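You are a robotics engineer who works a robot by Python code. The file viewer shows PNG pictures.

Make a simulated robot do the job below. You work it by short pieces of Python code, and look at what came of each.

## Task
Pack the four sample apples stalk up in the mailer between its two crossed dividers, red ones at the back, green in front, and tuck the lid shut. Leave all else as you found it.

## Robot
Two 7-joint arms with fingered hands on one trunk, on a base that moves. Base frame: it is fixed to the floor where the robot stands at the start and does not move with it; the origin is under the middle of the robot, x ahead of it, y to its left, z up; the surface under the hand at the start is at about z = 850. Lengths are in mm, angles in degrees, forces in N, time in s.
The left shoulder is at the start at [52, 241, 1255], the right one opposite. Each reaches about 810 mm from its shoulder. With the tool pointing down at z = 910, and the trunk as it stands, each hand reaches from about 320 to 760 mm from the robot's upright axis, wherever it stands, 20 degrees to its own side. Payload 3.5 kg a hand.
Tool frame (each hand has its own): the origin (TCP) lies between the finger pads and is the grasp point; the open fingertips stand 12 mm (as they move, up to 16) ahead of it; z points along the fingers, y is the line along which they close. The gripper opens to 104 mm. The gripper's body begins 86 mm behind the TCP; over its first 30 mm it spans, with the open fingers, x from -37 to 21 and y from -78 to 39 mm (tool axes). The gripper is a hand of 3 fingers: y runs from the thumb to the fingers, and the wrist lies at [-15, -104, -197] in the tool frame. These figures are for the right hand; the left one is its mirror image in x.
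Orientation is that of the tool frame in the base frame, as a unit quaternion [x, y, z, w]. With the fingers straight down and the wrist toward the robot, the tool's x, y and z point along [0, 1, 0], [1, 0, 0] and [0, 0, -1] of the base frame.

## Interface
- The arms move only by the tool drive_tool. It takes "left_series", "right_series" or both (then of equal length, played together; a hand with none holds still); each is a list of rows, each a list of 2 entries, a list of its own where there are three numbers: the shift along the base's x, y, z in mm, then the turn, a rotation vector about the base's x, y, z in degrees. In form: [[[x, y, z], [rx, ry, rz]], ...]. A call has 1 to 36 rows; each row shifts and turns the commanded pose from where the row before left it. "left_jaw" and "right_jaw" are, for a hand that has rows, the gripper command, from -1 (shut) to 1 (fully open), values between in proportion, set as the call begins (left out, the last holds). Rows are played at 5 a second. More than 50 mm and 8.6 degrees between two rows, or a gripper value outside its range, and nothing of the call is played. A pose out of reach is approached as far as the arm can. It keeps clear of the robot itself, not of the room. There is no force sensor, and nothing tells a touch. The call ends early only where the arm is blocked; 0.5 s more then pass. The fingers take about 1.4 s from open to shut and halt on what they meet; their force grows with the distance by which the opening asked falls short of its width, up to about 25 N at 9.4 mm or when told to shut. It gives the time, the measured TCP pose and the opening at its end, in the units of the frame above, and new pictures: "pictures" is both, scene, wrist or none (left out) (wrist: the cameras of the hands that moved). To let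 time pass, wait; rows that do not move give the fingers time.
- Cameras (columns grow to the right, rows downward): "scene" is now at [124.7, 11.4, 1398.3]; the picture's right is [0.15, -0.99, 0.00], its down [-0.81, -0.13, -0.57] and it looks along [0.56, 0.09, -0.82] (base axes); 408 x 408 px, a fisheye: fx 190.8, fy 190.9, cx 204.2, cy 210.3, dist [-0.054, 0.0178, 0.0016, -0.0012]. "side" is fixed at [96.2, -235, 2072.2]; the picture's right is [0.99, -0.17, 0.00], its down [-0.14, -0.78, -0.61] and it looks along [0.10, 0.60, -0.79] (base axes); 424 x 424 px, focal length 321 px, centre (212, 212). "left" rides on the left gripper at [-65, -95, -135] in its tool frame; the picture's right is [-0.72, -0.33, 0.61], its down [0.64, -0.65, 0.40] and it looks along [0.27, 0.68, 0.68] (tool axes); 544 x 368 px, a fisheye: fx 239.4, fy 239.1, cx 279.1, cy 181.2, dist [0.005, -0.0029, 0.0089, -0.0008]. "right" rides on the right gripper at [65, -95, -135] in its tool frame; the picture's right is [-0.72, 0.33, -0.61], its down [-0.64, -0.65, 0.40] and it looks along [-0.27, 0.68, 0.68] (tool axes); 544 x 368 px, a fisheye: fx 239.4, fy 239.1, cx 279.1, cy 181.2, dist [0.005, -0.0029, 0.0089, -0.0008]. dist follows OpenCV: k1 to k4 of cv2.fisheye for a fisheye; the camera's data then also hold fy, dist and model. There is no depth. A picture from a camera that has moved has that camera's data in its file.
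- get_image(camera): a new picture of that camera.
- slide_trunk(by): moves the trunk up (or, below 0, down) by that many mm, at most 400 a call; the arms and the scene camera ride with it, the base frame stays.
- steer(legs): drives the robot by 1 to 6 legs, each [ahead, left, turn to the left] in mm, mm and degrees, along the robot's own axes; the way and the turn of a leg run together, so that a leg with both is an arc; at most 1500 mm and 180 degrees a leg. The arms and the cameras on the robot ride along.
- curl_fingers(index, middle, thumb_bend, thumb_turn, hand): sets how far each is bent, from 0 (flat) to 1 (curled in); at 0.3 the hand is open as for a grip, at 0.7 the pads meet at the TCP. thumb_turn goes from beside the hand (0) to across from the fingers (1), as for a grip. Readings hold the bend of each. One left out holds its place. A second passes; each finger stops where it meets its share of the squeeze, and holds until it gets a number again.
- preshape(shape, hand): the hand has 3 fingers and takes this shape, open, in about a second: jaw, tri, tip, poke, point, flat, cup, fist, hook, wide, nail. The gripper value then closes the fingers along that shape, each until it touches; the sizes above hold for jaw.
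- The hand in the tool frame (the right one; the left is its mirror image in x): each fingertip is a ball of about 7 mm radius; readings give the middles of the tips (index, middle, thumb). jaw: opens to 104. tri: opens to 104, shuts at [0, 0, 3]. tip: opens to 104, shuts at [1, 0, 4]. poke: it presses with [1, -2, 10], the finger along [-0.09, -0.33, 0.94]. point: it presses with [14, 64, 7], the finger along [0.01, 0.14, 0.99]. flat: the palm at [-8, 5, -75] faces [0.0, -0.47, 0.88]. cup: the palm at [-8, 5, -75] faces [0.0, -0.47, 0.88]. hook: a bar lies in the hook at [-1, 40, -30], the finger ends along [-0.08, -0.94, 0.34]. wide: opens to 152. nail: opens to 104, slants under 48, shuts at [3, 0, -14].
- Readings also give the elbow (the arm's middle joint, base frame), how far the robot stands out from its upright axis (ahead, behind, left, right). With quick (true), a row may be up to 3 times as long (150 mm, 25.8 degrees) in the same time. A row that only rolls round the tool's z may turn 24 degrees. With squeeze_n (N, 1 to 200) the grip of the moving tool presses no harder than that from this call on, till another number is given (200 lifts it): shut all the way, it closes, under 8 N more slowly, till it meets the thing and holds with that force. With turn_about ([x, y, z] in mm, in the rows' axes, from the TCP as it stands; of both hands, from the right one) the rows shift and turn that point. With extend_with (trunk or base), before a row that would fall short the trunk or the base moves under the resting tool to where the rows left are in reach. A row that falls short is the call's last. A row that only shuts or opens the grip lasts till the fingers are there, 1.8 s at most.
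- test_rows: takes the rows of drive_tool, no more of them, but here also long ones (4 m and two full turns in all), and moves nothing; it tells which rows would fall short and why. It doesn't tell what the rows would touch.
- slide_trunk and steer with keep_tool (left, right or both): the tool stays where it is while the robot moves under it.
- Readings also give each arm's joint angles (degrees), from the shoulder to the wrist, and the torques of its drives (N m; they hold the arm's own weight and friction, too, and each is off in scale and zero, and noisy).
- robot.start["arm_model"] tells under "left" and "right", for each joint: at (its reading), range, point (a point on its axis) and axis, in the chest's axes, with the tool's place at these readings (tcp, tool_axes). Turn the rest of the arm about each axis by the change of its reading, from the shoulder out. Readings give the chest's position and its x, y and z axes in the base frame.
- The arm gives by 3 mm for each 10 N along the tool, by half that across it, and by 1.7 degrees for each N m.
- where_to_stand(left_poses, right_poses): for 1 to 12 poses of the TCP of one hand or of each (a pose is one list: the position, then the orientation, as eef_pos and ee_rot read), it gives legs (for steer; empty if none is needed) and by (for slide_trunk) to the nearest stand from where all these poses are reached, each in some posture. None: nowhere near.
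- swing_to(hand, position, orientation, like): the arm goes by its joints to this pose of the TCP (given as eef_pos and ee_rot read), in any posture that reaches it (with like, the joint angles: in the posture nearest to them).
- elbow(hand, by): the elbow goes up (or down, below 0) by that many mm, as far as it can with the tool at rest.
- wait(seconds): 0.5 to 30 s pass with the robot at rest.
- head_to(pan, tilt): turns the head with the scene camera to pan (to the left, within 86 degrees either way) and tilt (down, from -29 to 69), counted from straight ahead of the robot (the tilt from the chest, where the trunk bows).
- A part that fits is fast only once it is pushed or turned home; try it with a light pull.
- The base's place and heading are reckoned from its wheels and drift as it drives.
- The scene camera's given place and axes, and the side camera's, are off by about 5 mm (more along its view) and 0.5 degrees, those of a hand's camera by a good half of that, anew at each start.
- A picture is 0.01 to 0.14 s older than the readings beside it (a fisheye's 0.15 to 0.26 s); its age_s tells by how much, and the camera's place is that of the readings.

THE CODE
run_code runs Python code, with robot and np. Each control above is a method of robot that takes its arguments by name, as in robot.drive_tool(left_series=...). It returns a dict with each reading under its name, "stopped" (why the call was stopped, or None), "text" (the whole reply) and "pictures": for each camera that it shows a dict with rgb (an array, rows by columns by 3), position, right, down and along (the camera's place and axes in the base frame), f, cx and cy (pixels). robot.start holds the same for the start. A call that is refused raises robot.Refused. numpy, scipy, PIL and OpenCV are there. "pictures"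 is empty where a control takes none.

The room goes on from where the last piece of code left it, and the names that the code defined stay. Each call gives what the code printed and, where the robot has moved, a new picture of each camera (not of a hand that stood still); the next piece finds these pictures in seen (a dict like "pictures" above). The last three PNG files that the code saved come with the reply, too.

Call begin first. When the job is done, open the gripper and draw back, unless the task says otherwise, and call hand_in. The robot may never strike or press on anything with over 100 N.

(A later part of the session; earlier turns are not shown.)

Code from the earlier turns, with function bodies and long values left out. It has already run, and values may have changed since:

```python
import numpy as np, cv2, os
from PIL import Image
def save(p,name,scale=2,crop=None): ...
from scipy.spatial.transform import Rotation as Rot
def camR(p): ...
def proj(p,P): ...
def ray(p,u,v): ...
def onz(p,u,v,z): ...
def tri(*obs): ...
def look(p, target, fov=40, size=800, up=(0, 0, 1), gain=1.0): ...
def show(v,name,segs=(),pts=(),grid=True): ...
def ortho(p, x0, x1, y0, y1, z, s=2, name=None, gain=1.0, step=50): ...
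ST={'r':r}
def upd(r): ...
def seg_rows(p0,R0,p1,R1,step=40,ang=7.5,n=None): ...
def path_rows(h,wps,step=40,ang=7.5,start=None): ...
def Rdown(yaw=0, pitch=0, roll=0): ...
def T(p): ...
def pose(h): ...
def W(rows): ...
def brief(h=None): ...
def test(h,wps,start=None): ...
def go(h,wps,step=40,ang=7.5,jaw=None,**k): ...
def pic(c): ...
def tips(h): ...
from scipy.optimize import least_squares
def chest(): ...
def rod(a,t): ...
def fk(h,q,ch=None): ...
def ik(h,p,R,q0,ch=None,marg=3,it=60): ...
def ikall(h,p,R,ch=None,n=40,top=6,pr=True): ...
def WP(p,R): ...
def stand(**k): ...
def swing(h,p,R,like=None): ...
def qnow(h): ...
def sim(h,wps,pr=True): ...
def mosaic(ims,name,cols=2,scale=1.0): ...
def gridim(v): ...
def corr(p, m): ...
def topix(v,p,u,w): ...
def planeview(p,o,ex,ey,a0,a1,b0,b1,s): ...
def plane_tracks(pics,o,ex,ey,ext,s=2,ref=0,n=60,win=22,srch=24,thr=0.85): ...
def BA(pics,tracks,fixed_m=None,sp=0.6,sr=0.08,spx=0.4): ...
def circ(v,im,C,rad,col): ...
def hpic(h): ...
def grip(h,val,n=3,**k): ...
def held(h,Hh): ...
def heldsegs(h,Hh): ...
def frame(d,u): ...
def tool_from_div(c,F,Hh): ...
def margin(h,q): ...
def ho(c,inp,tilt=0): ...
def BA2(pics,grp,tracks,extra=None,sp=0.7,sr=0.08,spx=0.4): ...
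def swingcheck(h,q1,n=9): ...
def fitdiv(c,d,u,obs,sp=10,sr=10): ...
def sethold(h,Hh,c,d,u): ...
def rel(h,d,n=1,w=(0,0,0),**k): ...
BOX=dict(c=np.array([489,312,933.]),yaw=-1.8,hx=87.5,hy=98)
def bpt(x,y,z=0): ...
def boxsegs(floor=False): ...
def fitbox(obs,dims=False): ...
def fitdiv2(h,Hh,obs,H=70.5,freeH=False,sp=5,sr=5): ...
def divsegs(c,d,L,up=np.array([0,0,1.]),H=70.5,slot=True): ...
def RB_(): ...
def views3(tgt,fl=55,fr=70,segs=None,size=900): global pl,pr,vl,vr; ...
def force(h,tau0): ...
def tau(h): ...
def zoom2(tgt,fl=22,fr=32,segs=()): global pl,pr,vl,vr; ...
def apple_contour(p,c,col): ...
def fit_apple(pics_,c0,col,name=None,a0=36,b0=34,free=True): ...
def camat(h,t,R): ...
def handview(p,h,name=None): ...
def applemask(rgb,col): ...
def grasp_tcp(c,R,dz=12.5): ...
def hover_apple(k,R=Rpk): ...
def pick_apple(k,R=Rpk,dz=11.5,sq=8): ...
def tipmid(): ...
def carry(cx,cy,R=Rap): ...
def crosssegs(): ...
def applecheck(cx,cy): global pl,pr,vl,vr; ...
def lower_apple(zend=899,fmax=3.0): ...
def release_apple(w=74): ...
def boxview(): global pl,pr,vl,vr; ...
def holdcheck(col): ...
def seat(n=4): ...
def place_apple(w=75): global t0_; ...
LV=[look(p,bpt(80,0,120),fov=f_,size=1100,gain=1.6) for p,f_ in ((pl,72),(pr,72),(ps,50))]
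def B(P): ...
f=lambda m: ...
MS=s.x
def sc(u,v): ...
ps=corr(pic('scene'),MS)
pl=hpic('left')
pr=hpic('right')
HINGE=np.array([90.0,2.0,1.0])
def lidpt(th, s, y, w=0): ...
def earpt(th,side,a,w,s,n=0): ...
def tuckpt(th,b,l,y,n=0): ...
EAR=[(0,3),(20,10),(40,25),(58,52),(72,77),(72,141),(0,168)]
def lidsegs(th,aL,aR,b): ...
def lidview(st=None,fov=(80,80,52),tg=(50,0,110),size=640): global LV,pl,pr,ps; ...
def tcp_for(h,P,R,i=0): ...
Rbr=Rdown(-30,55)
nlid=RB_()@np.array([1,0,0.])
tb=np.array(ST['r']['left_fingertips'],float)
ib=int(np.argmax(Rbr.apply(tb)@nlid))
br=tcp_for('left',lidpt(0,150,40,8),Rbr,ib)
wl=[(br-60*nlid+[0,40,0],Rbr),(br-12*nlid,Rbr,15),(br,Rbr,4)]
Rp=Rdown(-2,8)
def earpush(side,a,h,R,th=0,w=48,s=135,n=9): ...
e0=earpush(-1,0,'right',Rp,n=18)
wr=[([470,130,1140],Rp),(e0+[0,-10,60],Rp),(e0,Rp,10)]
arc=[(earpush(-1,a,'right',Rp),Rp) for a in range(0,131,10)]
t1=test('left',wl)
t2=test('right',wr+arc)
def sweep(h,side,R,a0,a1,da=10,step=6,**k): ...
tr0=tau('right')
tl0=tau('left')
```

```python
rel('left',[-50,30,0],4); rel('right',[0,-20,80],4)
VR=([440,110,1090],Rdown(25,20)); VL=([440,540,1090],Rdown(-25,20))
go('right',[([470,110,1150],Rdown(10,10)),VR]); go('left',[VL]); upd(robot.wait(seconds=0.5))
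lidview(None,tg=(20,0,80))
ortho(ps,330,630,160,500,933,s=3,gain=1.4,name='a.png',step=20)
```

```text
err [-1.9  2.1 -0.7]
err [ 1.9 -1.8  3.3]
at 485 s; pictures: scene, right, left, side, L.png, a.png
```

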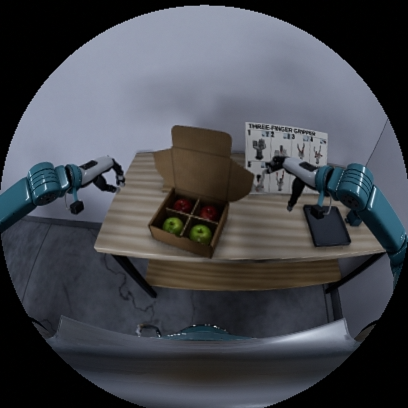

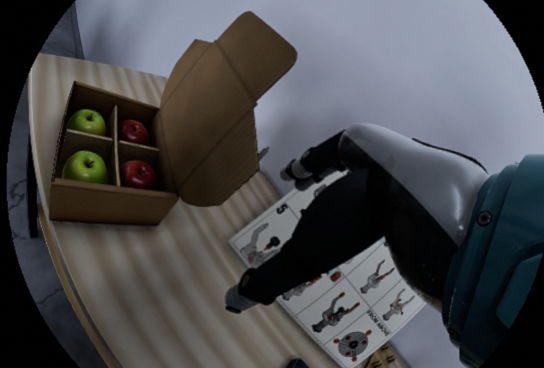

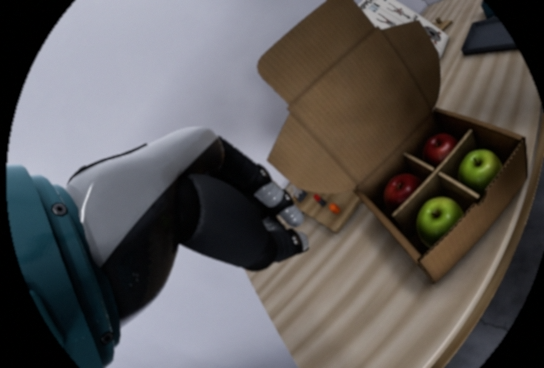

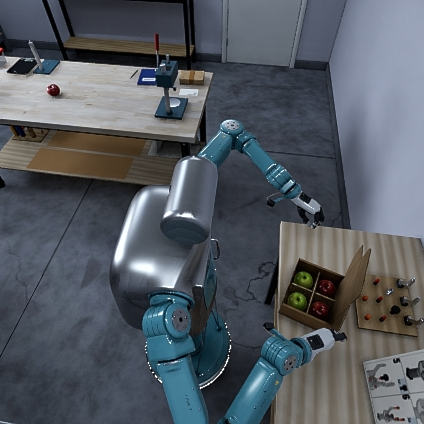

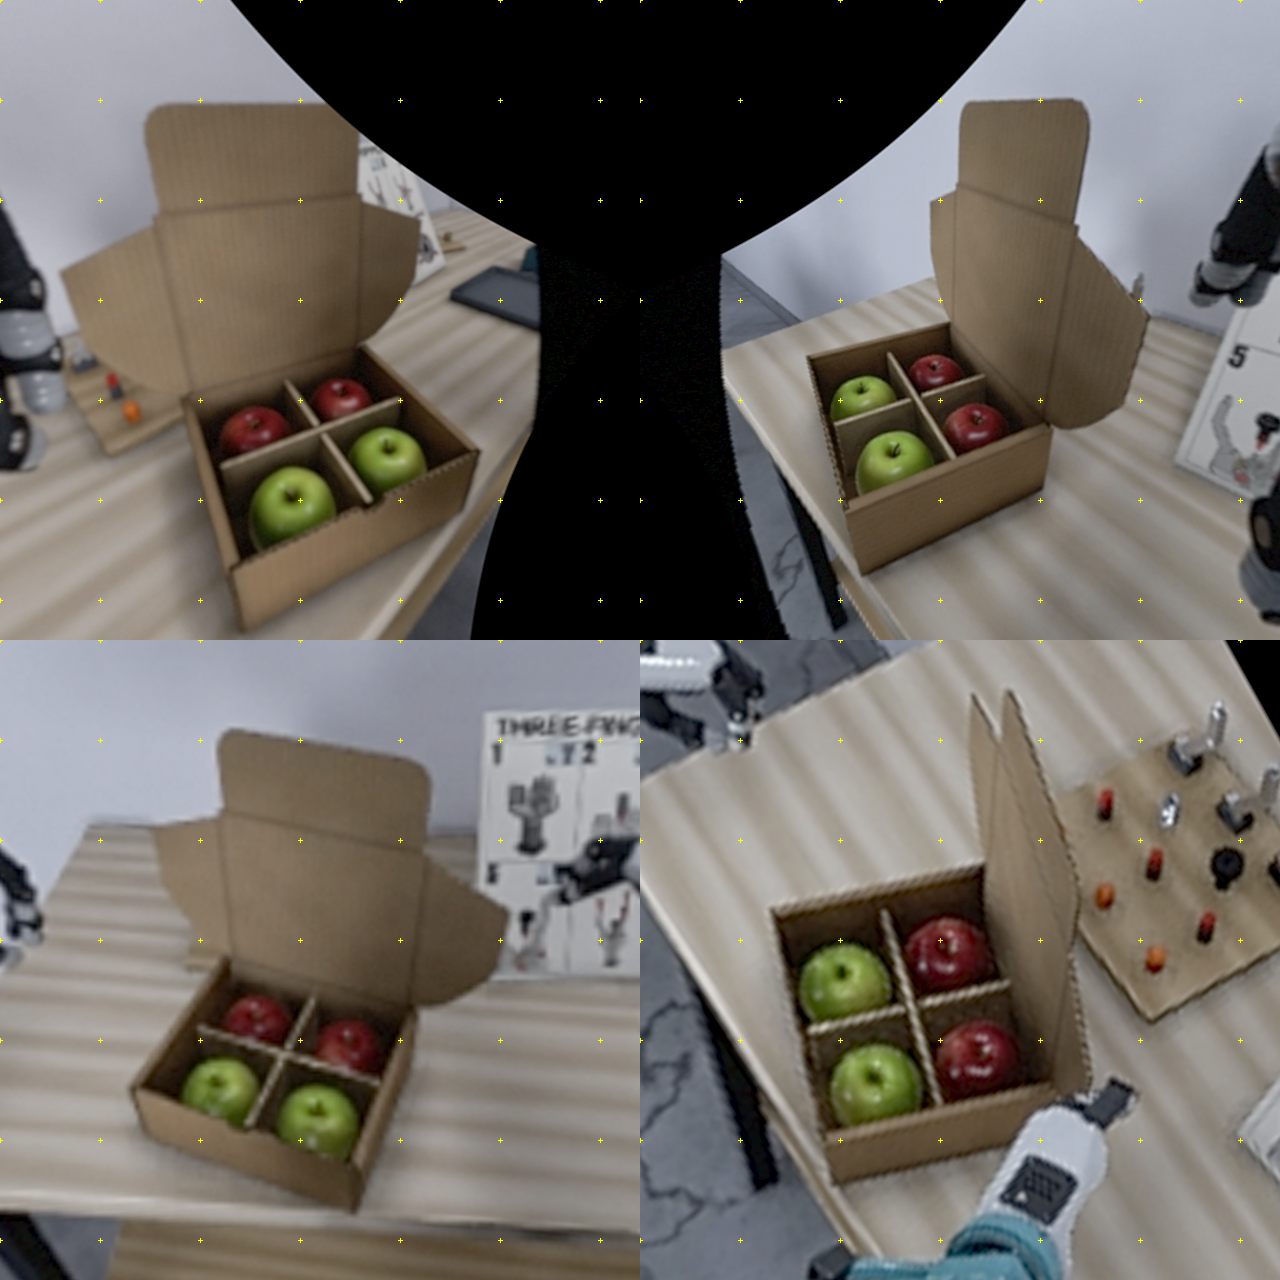

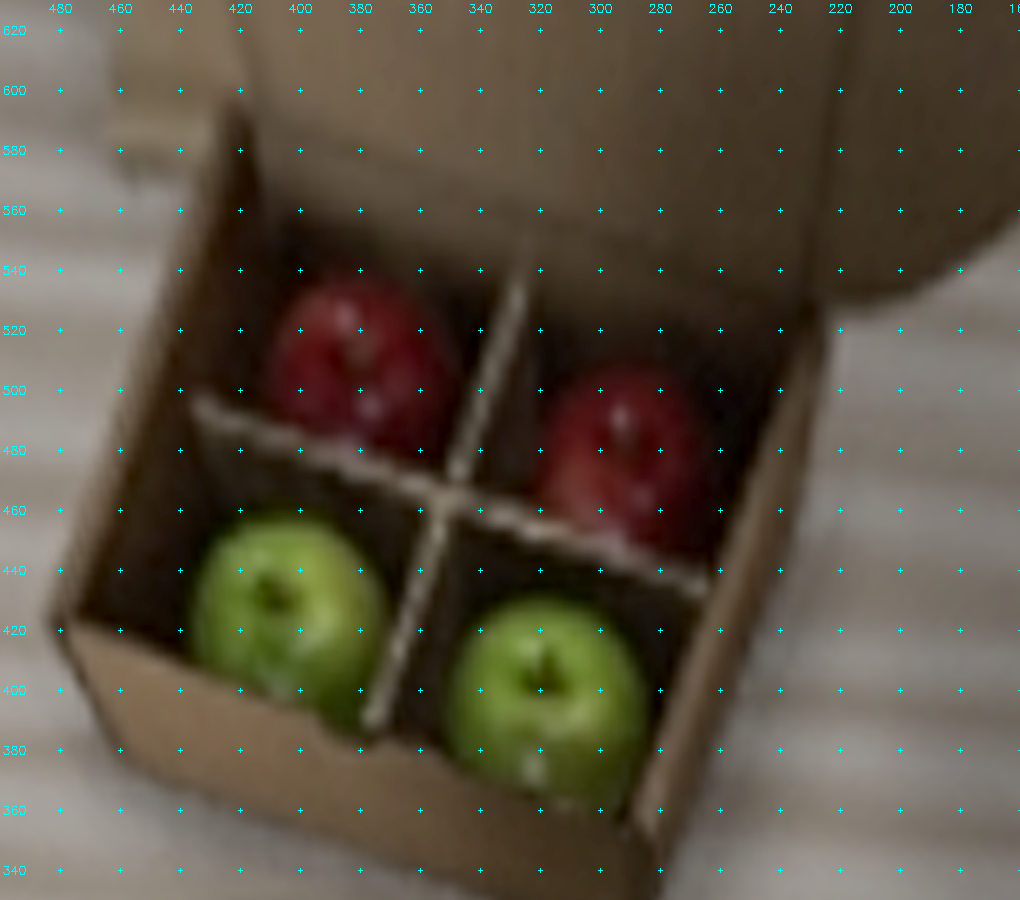

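```python
LS=dict(th=0.,aL=0.,aR=0.,b=0.)
def mpt(k,st):
    th,aL,aR,b=st
    if k in ('FLt','FRt','BLt','BRt','FLb','FRb','BLb','BRb'):
        return bpt(-90 if k[0]=='F' else 90,106.5 if k[1]=='L' else -106.5,0 if k[2]=='t' else -82)
    if k=='TL': return lidpt(th,176,95.5)
    if k=='TR': return lidpt(th,176,-95.5)
    if k=='X': return bpt(1.3,0.4,-10.6)
    if k in ('Lc','Lc2','Rc','Rc2'): return earpt(th,1 if k[0]=='L' else -1,aL if k[0]=='L' else aR,72,77 if k[-1]=='2' else 141)
    if k=='tL': return tuckpt(th,b,76,90)
    if k=='tR': return tuckpt(th,b,76,-90)
    if k=='kL': return tuckpt(th,b,71,85)
    if k=='kR': return tuckpt(th,b,71,-85)
def fitstate(obs,size=640,boxsd=30):
    x0=np.r_[BOX['c'][:2],BOX['yaw'],LS['th'],LS['aL'],LS['aR'],LS['b']]; O=[]
    for k,uvs in obs.items():
        for (u,v) in uvs: O.append((k,LV[int(u//size)+2*int(v//size)],np.array([u%size,v%size],float)))
    def f(x):
        BOX['c']=np.r_[x[:2],BOX['c'][2]]; BOX['yaw']=x[2]; res=[(x[:3]-x0[:3])/boxsd,(x[3:]-x0[3:])/60]
        for k,v,uv in O:
            P=mpt(k,x[3:]); res.append((proj(v,P)-uv)*np.linalg.norm(P-v['position'])/v['f']/1.2)
        return np.concatenate(res)
    s=least_squares(f,x0,loss='soft_l1'); f(s.x); LS.update(zip(('th','aL','aR','b'),s.x[3:]))
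    print('state',s.x,'rms',np.sqrt(np.mean(s.fun[7:]**2)).round(2),'max',np.abs(s.fun[7:]).max().round(1),O[int(np.argmax(np.abs(s.fun[7:]))//2)][0])
def cur(): return (LS['th'],LS['aL'],LS['aR'],LS['b'])
BOX0=dict(BOX); BOX['c']=np.array([472,352,932.7]); BOX['yaw']=-19
HINGE=np.array([90.0,0.7,1.0])
fitstate({'FLt':[(231,572),(808,357),(132,1087)],'FRt':[(479,452),(846,511),(361,1169)],'BLt':[(183,400)],'BRt':[(1052,426)],'FLb':[(243,630),(146,1133)],'FRb':[(464,512),(863,573),(355,1210)],'BRb':[(1044,487)],
'TL':[(153,215),(957,184)],'TR':[(361,194),(1078,225)],'Lc':[(61,271),(930,201),(153,830)],'Lc2':[(83,344)],'Rc':[(419,220),(1148,313),(508,913)],'Rc2':[(416,277),(1126,406)],'tL':[(143,103),(961,101)],'tR':[(1091,98)]})
print([bpt(a,b)[:2] for a in (-90,90) for b in (-106.5,106.5)])
print('table edge',onz(LV[1],722+25-640,400,851),onz(LV[1],876-640,600,851),onz(LV[0],395,622,851))
print('parts board',tri((LV[0],109,452),(LV[2],187,968-640)))
```

```text
state [475.4 353.4 -19.9  -1.9   1.    4.    1. ] rms 1.65 max 3.9 Lc2
[array([354.5, 283.9]), array([427.1, 484.2]), array([523.7, 222.6]), array([596.3, 422.8])]
table edge [373.9 572.2 851. ] [352.7 261.9 851. ] [349.2 402.8 851. ]
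parts board (array([663.4, 486.8, 851.2]), [2.8, 2.8])
at 485 s; pictures: none, as the robot has not moved
```

```python
cr=np.array([590.3,370.9,0])
def arcpt(P,a): 
    P=np.array(P,float); return cr*[1,1,0]+Rot.from_euler('z',a,degrees=True).apply(P-cr*[1,1,0])
Rs=Rdown(-72,45); nl=RB_()@np.array([0,1,0.])
tb=np.array(ST['r']['left_fingertips'],float); ib=int(np.argmin(Rs.apply(tb)@nl)); print(ib)
P=bpt(-62,106.5+7,-35)
s0=tcp_for('left',P,Rs,ib)
wl=[(s0+nl*50+[0,0,90],Rs),(s0+nl*20,Rs,15),(s0+nl*3,Rs,5)]
push=[(tcp_for('left',arcpt(P,a),Rs,ib),Rs,4) for a in np.linspace(0,12,5)]
sim('left',wl+push[-1:]); t=test('left',wl+push)
if 'every row' in t['text']:
    go('left',wl,step=30); upd(robot.wait(seconds=0.5)); tl0=tau('left'); go('left',push); upd(robot.wait(seconds=0.5)); print(force('left',tl0)); lidview(None,tg=(0,0,60))
```

```text
0
  q [49, 54, -58, 72, 157, -58, -102] e 0.3 elb [ 158.   778.6 1129.5] wrist [ 424.5  745.5 1050.6]
  q [43, 45, -58, 61, 157, -60, -113] e 0.3 elb [ 164.8  742.2 1085.4] wrist [414.1 717.2 960.6]
  q [42, 45, -58, 65, 157, -56, -113] e 0.0 elb [ 160.6  743.6 1083.2] wrist [408.5 701.3 960.5]
  q [38, 46, -59, 75, 157, -48, -112] e 0.1 elb [ 147.3  749.3 1079. ] wrist [387.5 668.2 960.5]
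every row is in reach
left fingertips at the last pose, as now bent (base frame): [[547.0, 307.0, 895.0], [564.0, 308.0, 895.0], [552.0, 321.0, 883.0]]
err [-1.6  3.3 -2.4]
[0.4 3.1 0.9]
at 494 s; pictures: scene, left, side, L.png
```

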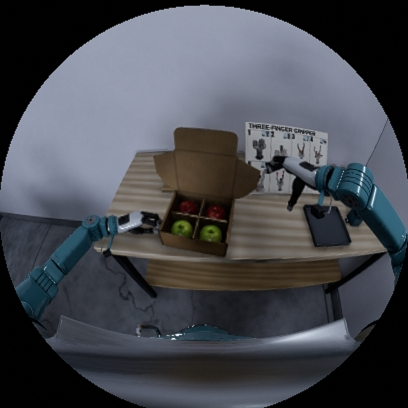

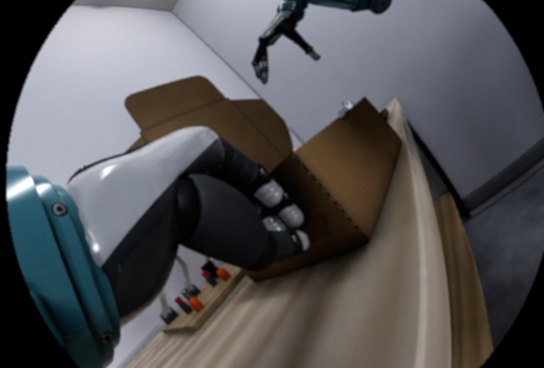

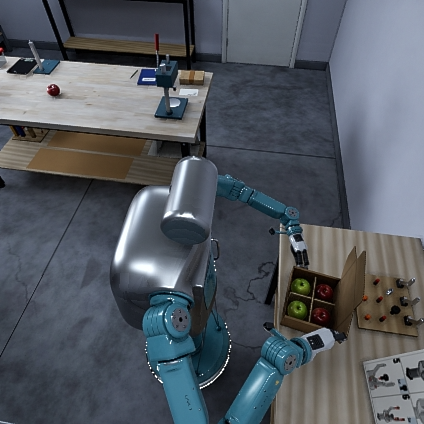

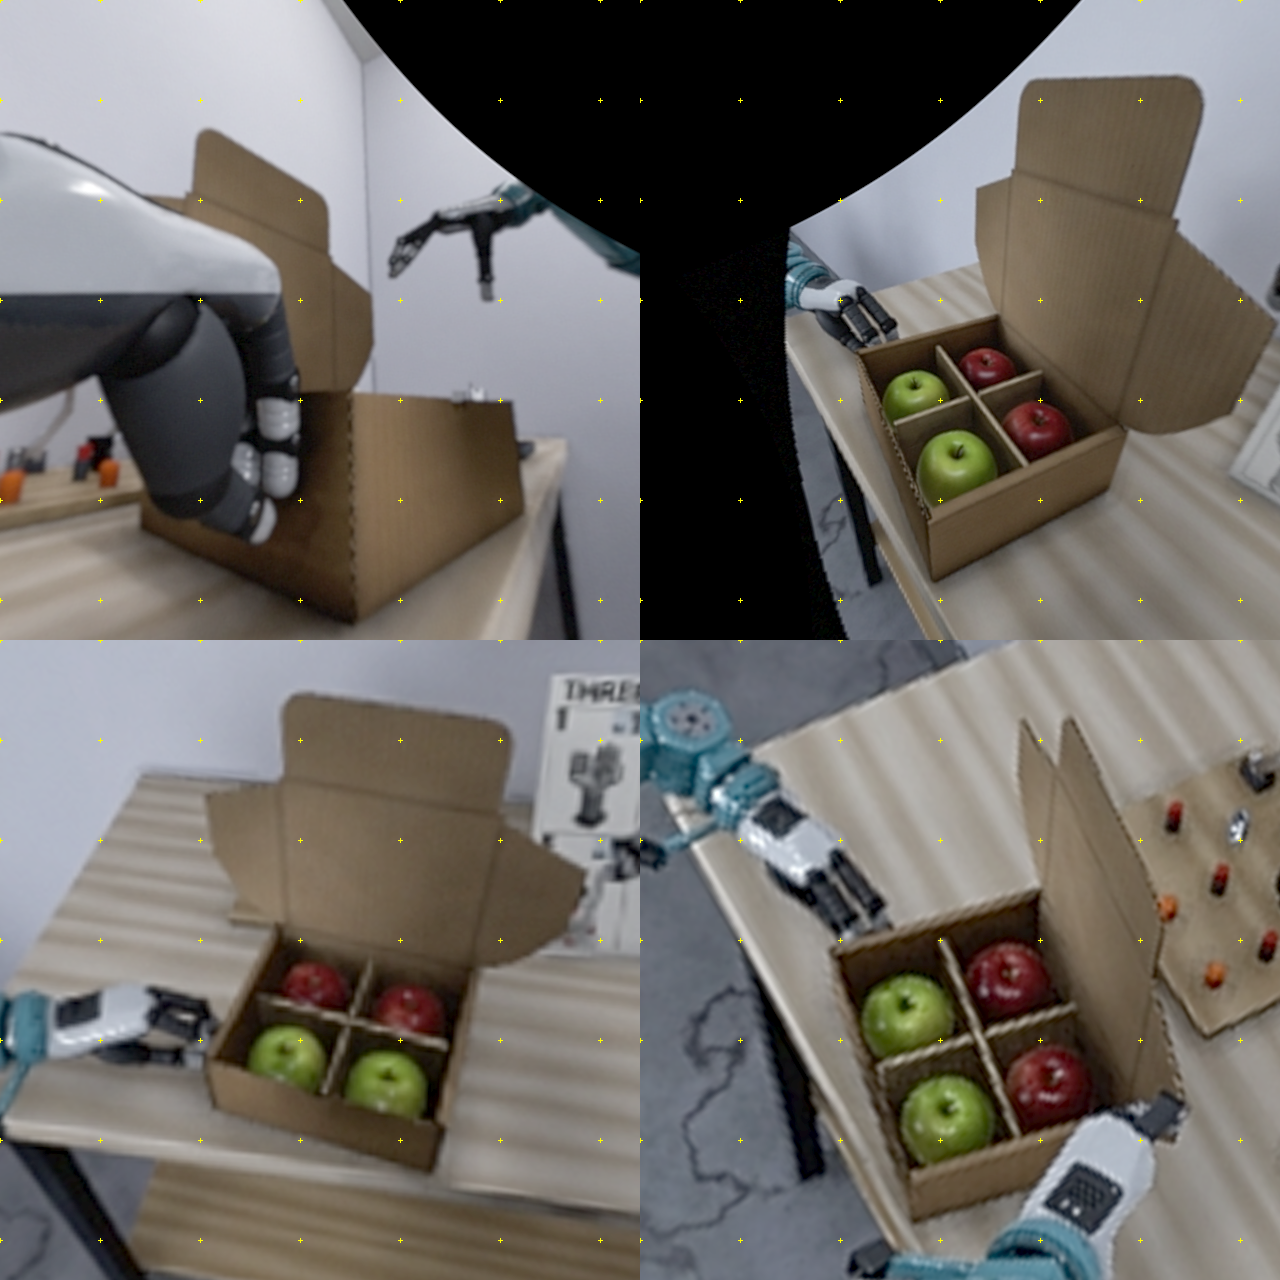

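```python
fitstate({'FLt':[(352,394),(859,352),(207,1061)],'FRt':[(513,402),(931,520),(447,1123)],'BRt':[(1126,430)],'FLb':[(356,622),(216,1106)],'FRb':[(524,513),(935,580),(434,1171)],'BRb':[(1110,487)],'BLb':[(141,526)],
'TL':[(1013,171)],'TR':[(1179,220)],'Lc':[(977,187),(206,796)],'Rc':[(1275,322),(587,873),(372,294)],'Rc2':[(1233,414)]})
rel('left',[0,25,0],3); rel('left',[0,10,110],4); go('left',[VL])
grip('right',-0.95)
Rs=Rdown(0,45); nf=RB_()@np.array([1,0,0.])
tb=np.array(ST['r']['right_fingertips'],float); ib=int(np.argmax(Rs.apply(tb)@nf)); print(ib,tb)
P=bpt(-90-7,-85,-35); s0=tcp_for('right',P,Rs,ib); print(s0)
wr=[([400,160,1040],Rdown(10,35)),(s0-nf*25+[0,0,60],Rs),(s0-nf*15,Rs,10),(s0-nf*3,Rs,5)]
push=[(s0+[30,0,0],Rs,4)]
sim('right',wr+push); t=test('right',wr+push)
```

```text
state [471.4 324.3 -11.6   0.2   0.5   3.9   1. ] rms 1.51 max 3.7 BRb
0 [[  6.5  44.9   7.2]
 [-11.9   4.    1.5]
 [  2.2   4.7  -3.5]]
[322.5 254.  871. ]
  q [24, 45, -46, 141, -13, -69, 59] e 17.6 elb [ 105.8 -128.6 1048.9] wrist [ 221.2  112.7 1131.3]
  q [0, 22, -69, 124, -76, -74, 76] e 16.7 elb [ -5.  -19.9 970. ] wrist [ 84.7 243.9 996.8]
  q [1, 22, -69, 111, -78, -71, 88] e 0.1 elb [  1.1 -20.  969.7] wrist [ 94.5 241.8 936.9]
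  q [2, 22, -68, 111, -77, -70, 88] e 0.0 elb [  7.8 -20.4 969.6] wrist [106.3 239.5 936.8]
  q [6, 21, -66, 108, -73, -67, 87] e 0.0 elb [ 27.3 -15.7 968.6] wrist [139.2 238.9 936.8]
right hand would fall short: row 1, 2, 3, 4, 5, 6, 7, 8, 9, 10, 11, 12, 13, 14, 15 (row 1: joint 4 at its end (1 is at the shoulder); short by 18.0 mm and 5.0 degrees; another posture of the arm reaches the last pose; with extend_with the robot looks for a place from which the rows are in reach)
right fingertips at the last pose, as now bent (base frame): [[443.0, 137.0, 897.0], [417.0, 127.0, 874.0], [408.0, 141.0, 863.0]]
at 505 s; pictures: scene, right, left, side
```

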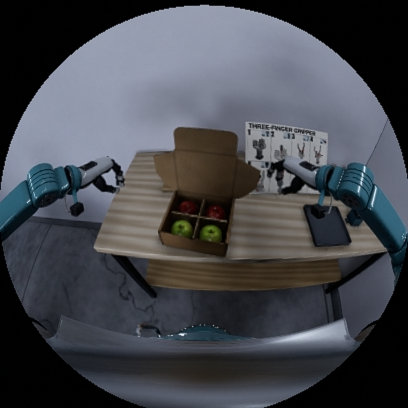

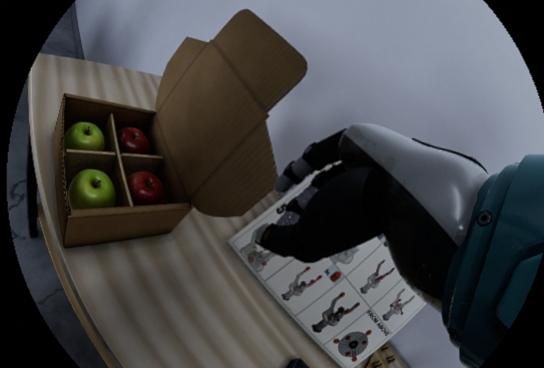

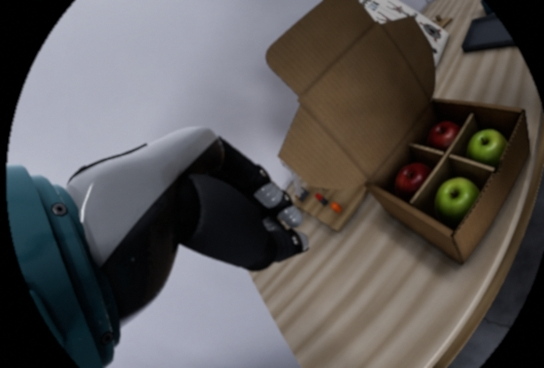

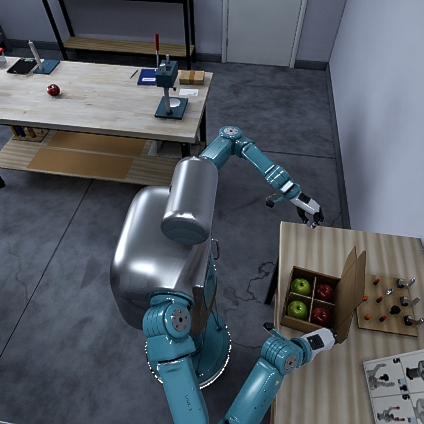

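```python
upd(robot.wait(seconds=1)); print(ST['r']['right_fingertips'],ST['r']['right_bend'])
grip('right',0.5); print(ST['r']['right_fingertips']); grip('right',-0.9); upd(robot.wait(seconds=1)); print(ST['r']['right_fingertips'],ST['r']['right_bend'])
Rs=Rdown(65,10,-25)
tb=np.array(ST['r']['right_fingertips'],float); ib=int(np.argmax(Rs.apply(tb)@nf)); print(ib)
P=bpt(-90-7,-85,-30); s0=tcp_for('right',P,Rs,ib); print(s0)
wr=[([400,130,1040],Rdown(45,10,-10)),(s0-nf*20+[0,-10,80],Rs),(s0-nf*15,Rs,10),(s0-nf*3,Rs,5)]
push=[(s0+[30,0,0],Rs,4)]
sim('right',wr+push); t=test('right',wr+push)
```

```text
[[4.9, 8.2, 3.7], [-10.9, 8.6, 4.1], [0.1, -9.3, 3.2]] [0.7, 0.69, 0.7, 1.0]
[[6.2, 46.1, 4.4], [-11.2, 47.1, 4.6], [-0.3, -46.9, 2.8]]
[[5.6, 8.9, 4.6], [-10.4, 10.1, 3.4], [-0.7, -9.5, 3.2]] [0.69, 0.68, 0.68, 1.0]
1
[345.8 255.2 899.7]
  q [49, 61, -48, 133, 53, -62, 16] e 0.2 elb [ 142.4 -184.5 1154.8] wrist [ 292.    44.  1216.1]
  q [40, 42, -63, 141, 21, -69, 8] e 3.6 elb [ 163.2 -112.1 1068.2] wrist [ 217.5  151.5 1145.2]
  q [32, 40, -68, 130, 9, -56, 7] e 0.3 elb [ 132.9 -106.1 1042.8] wrist [ 218.   159.6 1065.8]
  q [33, 40, -67, 129, 11, -55, 6] e 0.0 elb [ 138.4 -106.6 1046.4] wrist [ 229.9  157.2 1065.8]
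  q [37, 39, -67, 123, 17, -52, 4] e 0.1 elb [ 155.7 -101.7 1053.5] wrist [ 262.8  156.6 1065.8]
every row is in reach
right fingertips at the last pose, as now bent (base frame): [[437.0, 145.0, 896.0], [449.0, 135.0, 903.0], [429.0, 126.0, 896.0]]
at 513 s; pictures: scene, right, side
```

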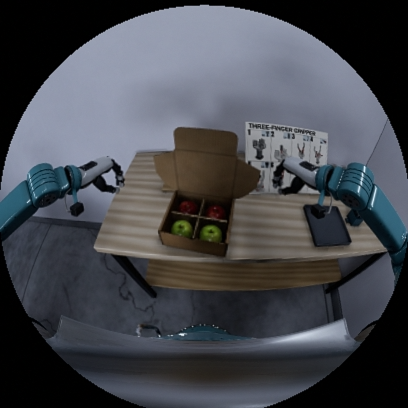

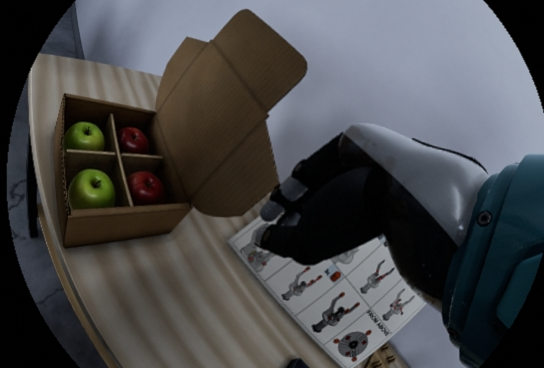

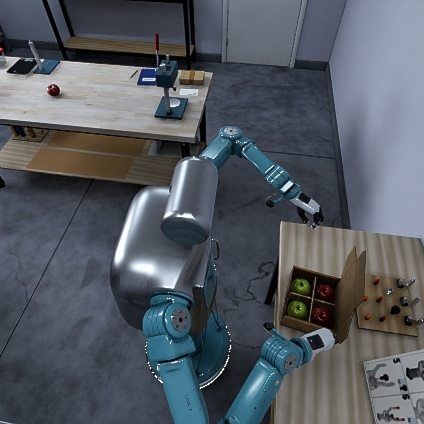

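```python
go('right',wr,step=30); upd(robot.wait(seconds=0.5)); tr0=tau('right'); go('right',push); upd(robot.wait(seconds=0.5)); print(force('right',tr0)); lidview(None,tg=(0,0,60))
```

```text
err [-2.2 -0.6 -0.2]
[-3.4 -0.7 -1.1]
at 521 s; pictures: scene, right, side, L.png
```

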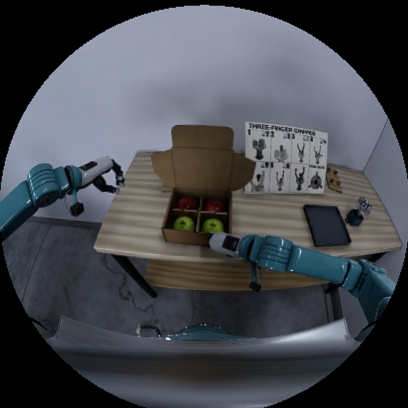

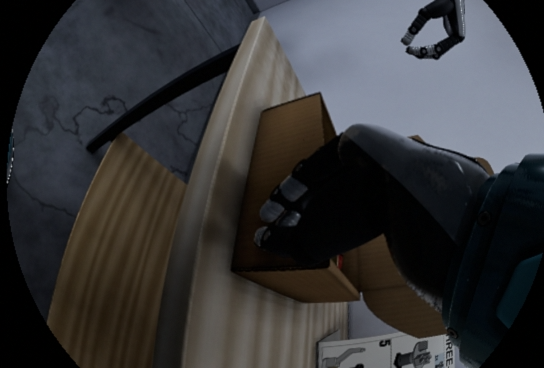

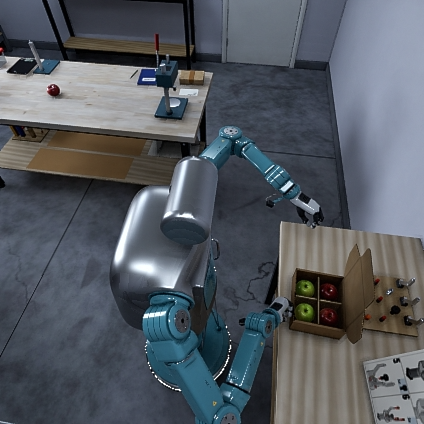

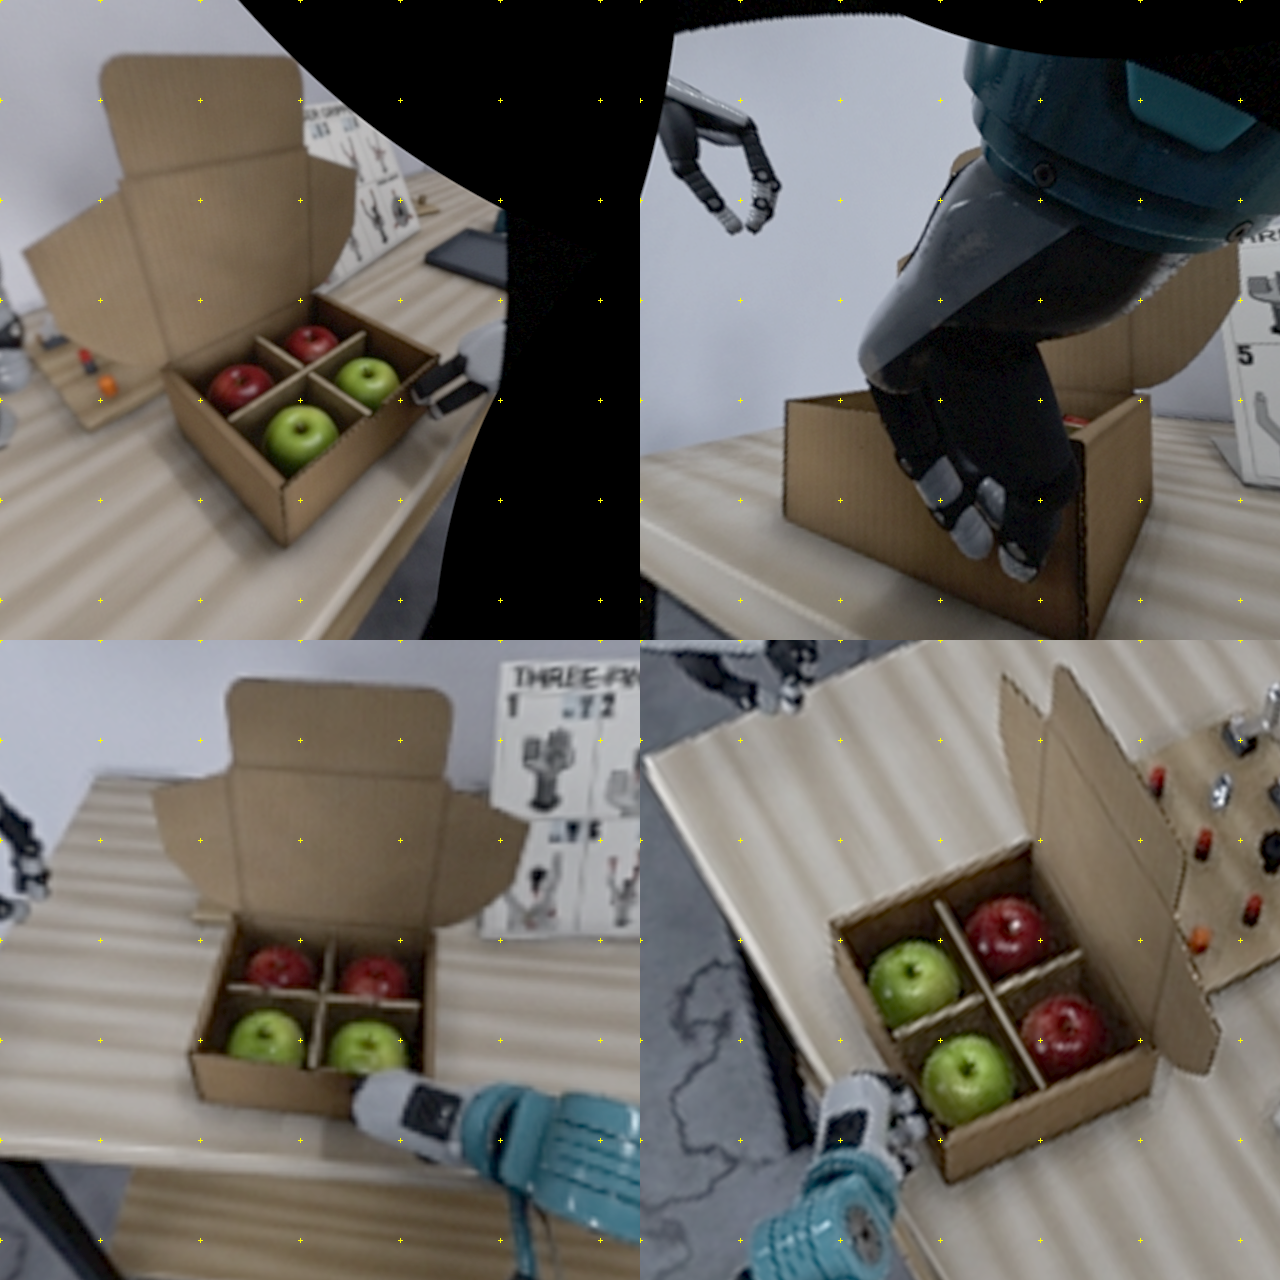

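```python
rel('right',[-15,0,0],2); rel('right',[0,-20,90],4); go('right',[([410,130,1050],Rdown(45,10,-10)),VR]); upd(robot.wait(seconds=0.5))
BOX['c']=np.array([492,322,932.7]); BOX['yaw']=-4
lidview(cur(),tg=(20,0,80))
```

```text
at 526 s; pictures: scene, right, side, L.png
```

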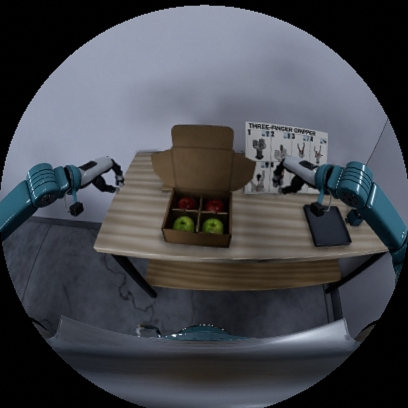

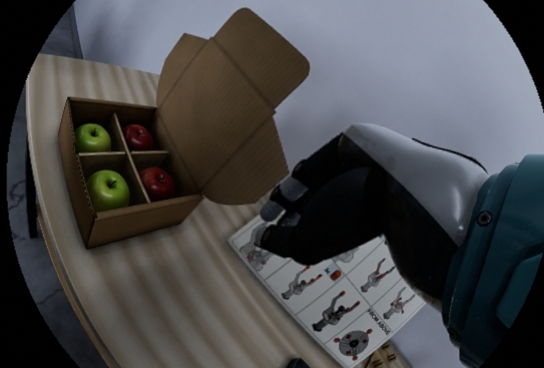

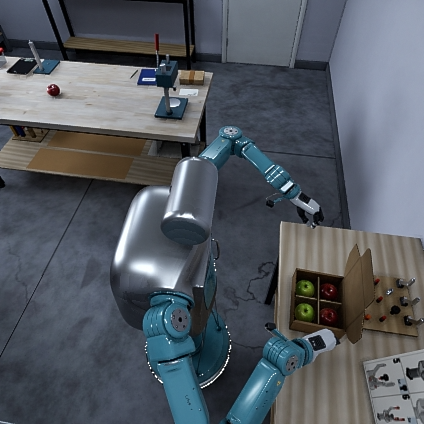

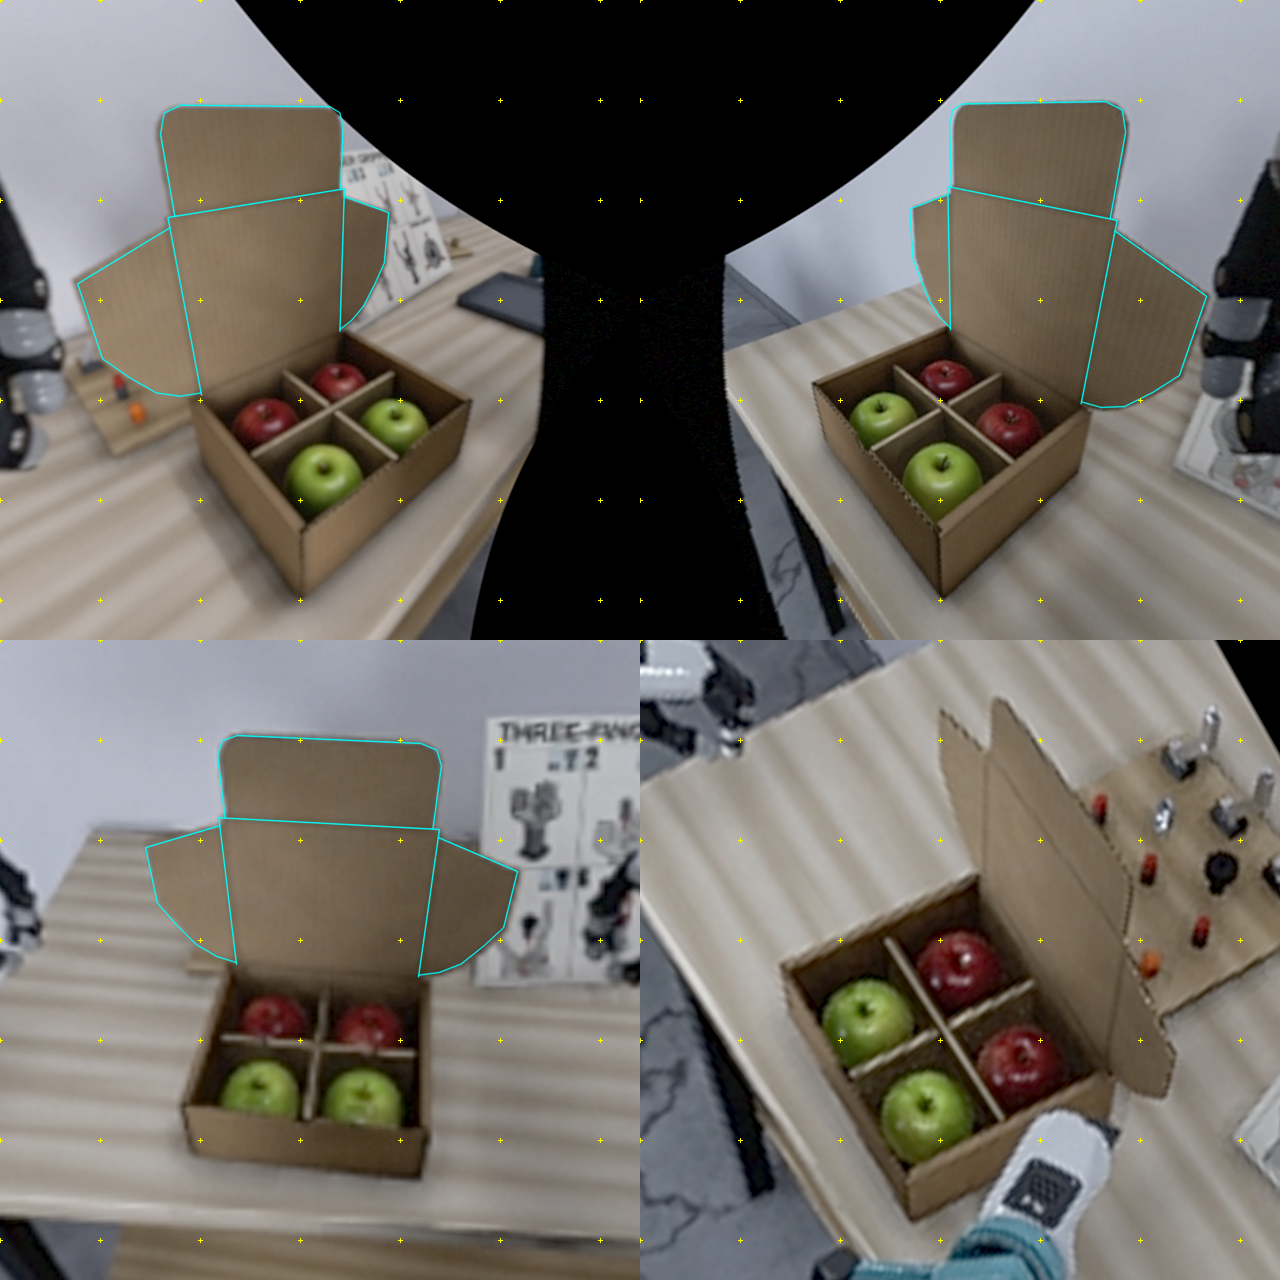

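```python
print(brief())
print(BOX, LS)
lidview(None)
```

```text
left [ 440.6  540.7 1091.1] y [0.847, -0.399, 0.352] z [0.323, -0.139, -0.936] w 2.7 q [64.2, 74.0, -59.7, 130.9, 49.6, -47.4, 41.3] elb [ 110.6  832.7 1214.6]
right [ 441.3  111.1 1089.3] y [0.855, 0.393, 0.338] z [0.307, 0.14, -0.941] w 5.8 q [49.5, 61.7, -41.4, 131.9, 45.8, -61.1, 38.5] elb [ 139.9 -187.8 1159.5]
t 525.8 base [-39.7 306.3] 0.0 chest [  -9.   308.3 1259.4]
None
{'c': array([492. , 322. , 932.7]), 'yaw': -4, 'hx': 87.5, 'hy': 98} {'th': np.float64(0.2023735276806013), 'aL': np.float64(0.46571075115590516), 'aR': np.float64(3.8511622721424965), 'b': np.float64(1.0287154313511715)}
at 526 s; pictures: L.png
```

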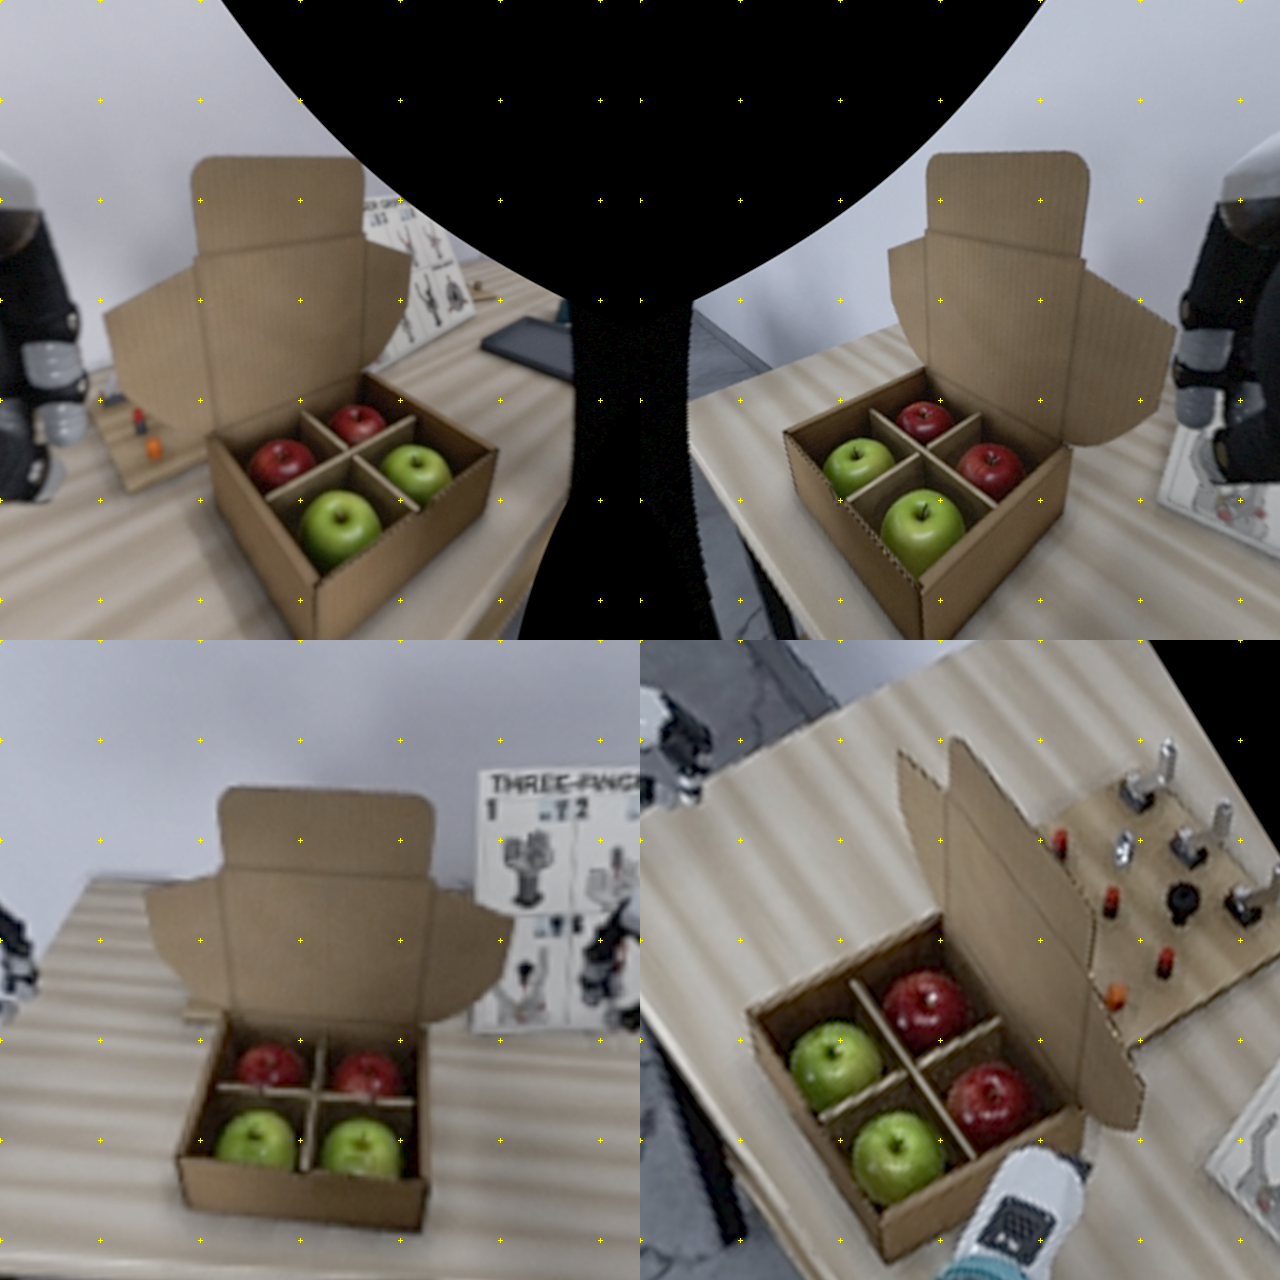

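```python
lidview(cur())
print(ST['r'].keys())
```

```text
dict_keys(['stopped', 'text', 'time', 'left_eef_pos', 'left_ee_rot', 'left_gripper_width', 'left_shape', 'left_bend', 'left_fingertips', 'left_joint angles', 'left_joint torques', 'left_elbow', 'right_eef_pos', 'right_ee_rot', 'right_gripper_width', 'right_shape', 'right_bend', 'right_fingertips', 'right_joint angles', 'right_joint torques', 'right_elbow', 'trunk travel left (down, up)', 'robot x, y, heading', 'stands out', 'chest position', 'chest axes', 'head pan, tilt', 'pictures'])
at 526 s; pictures: L.png
```

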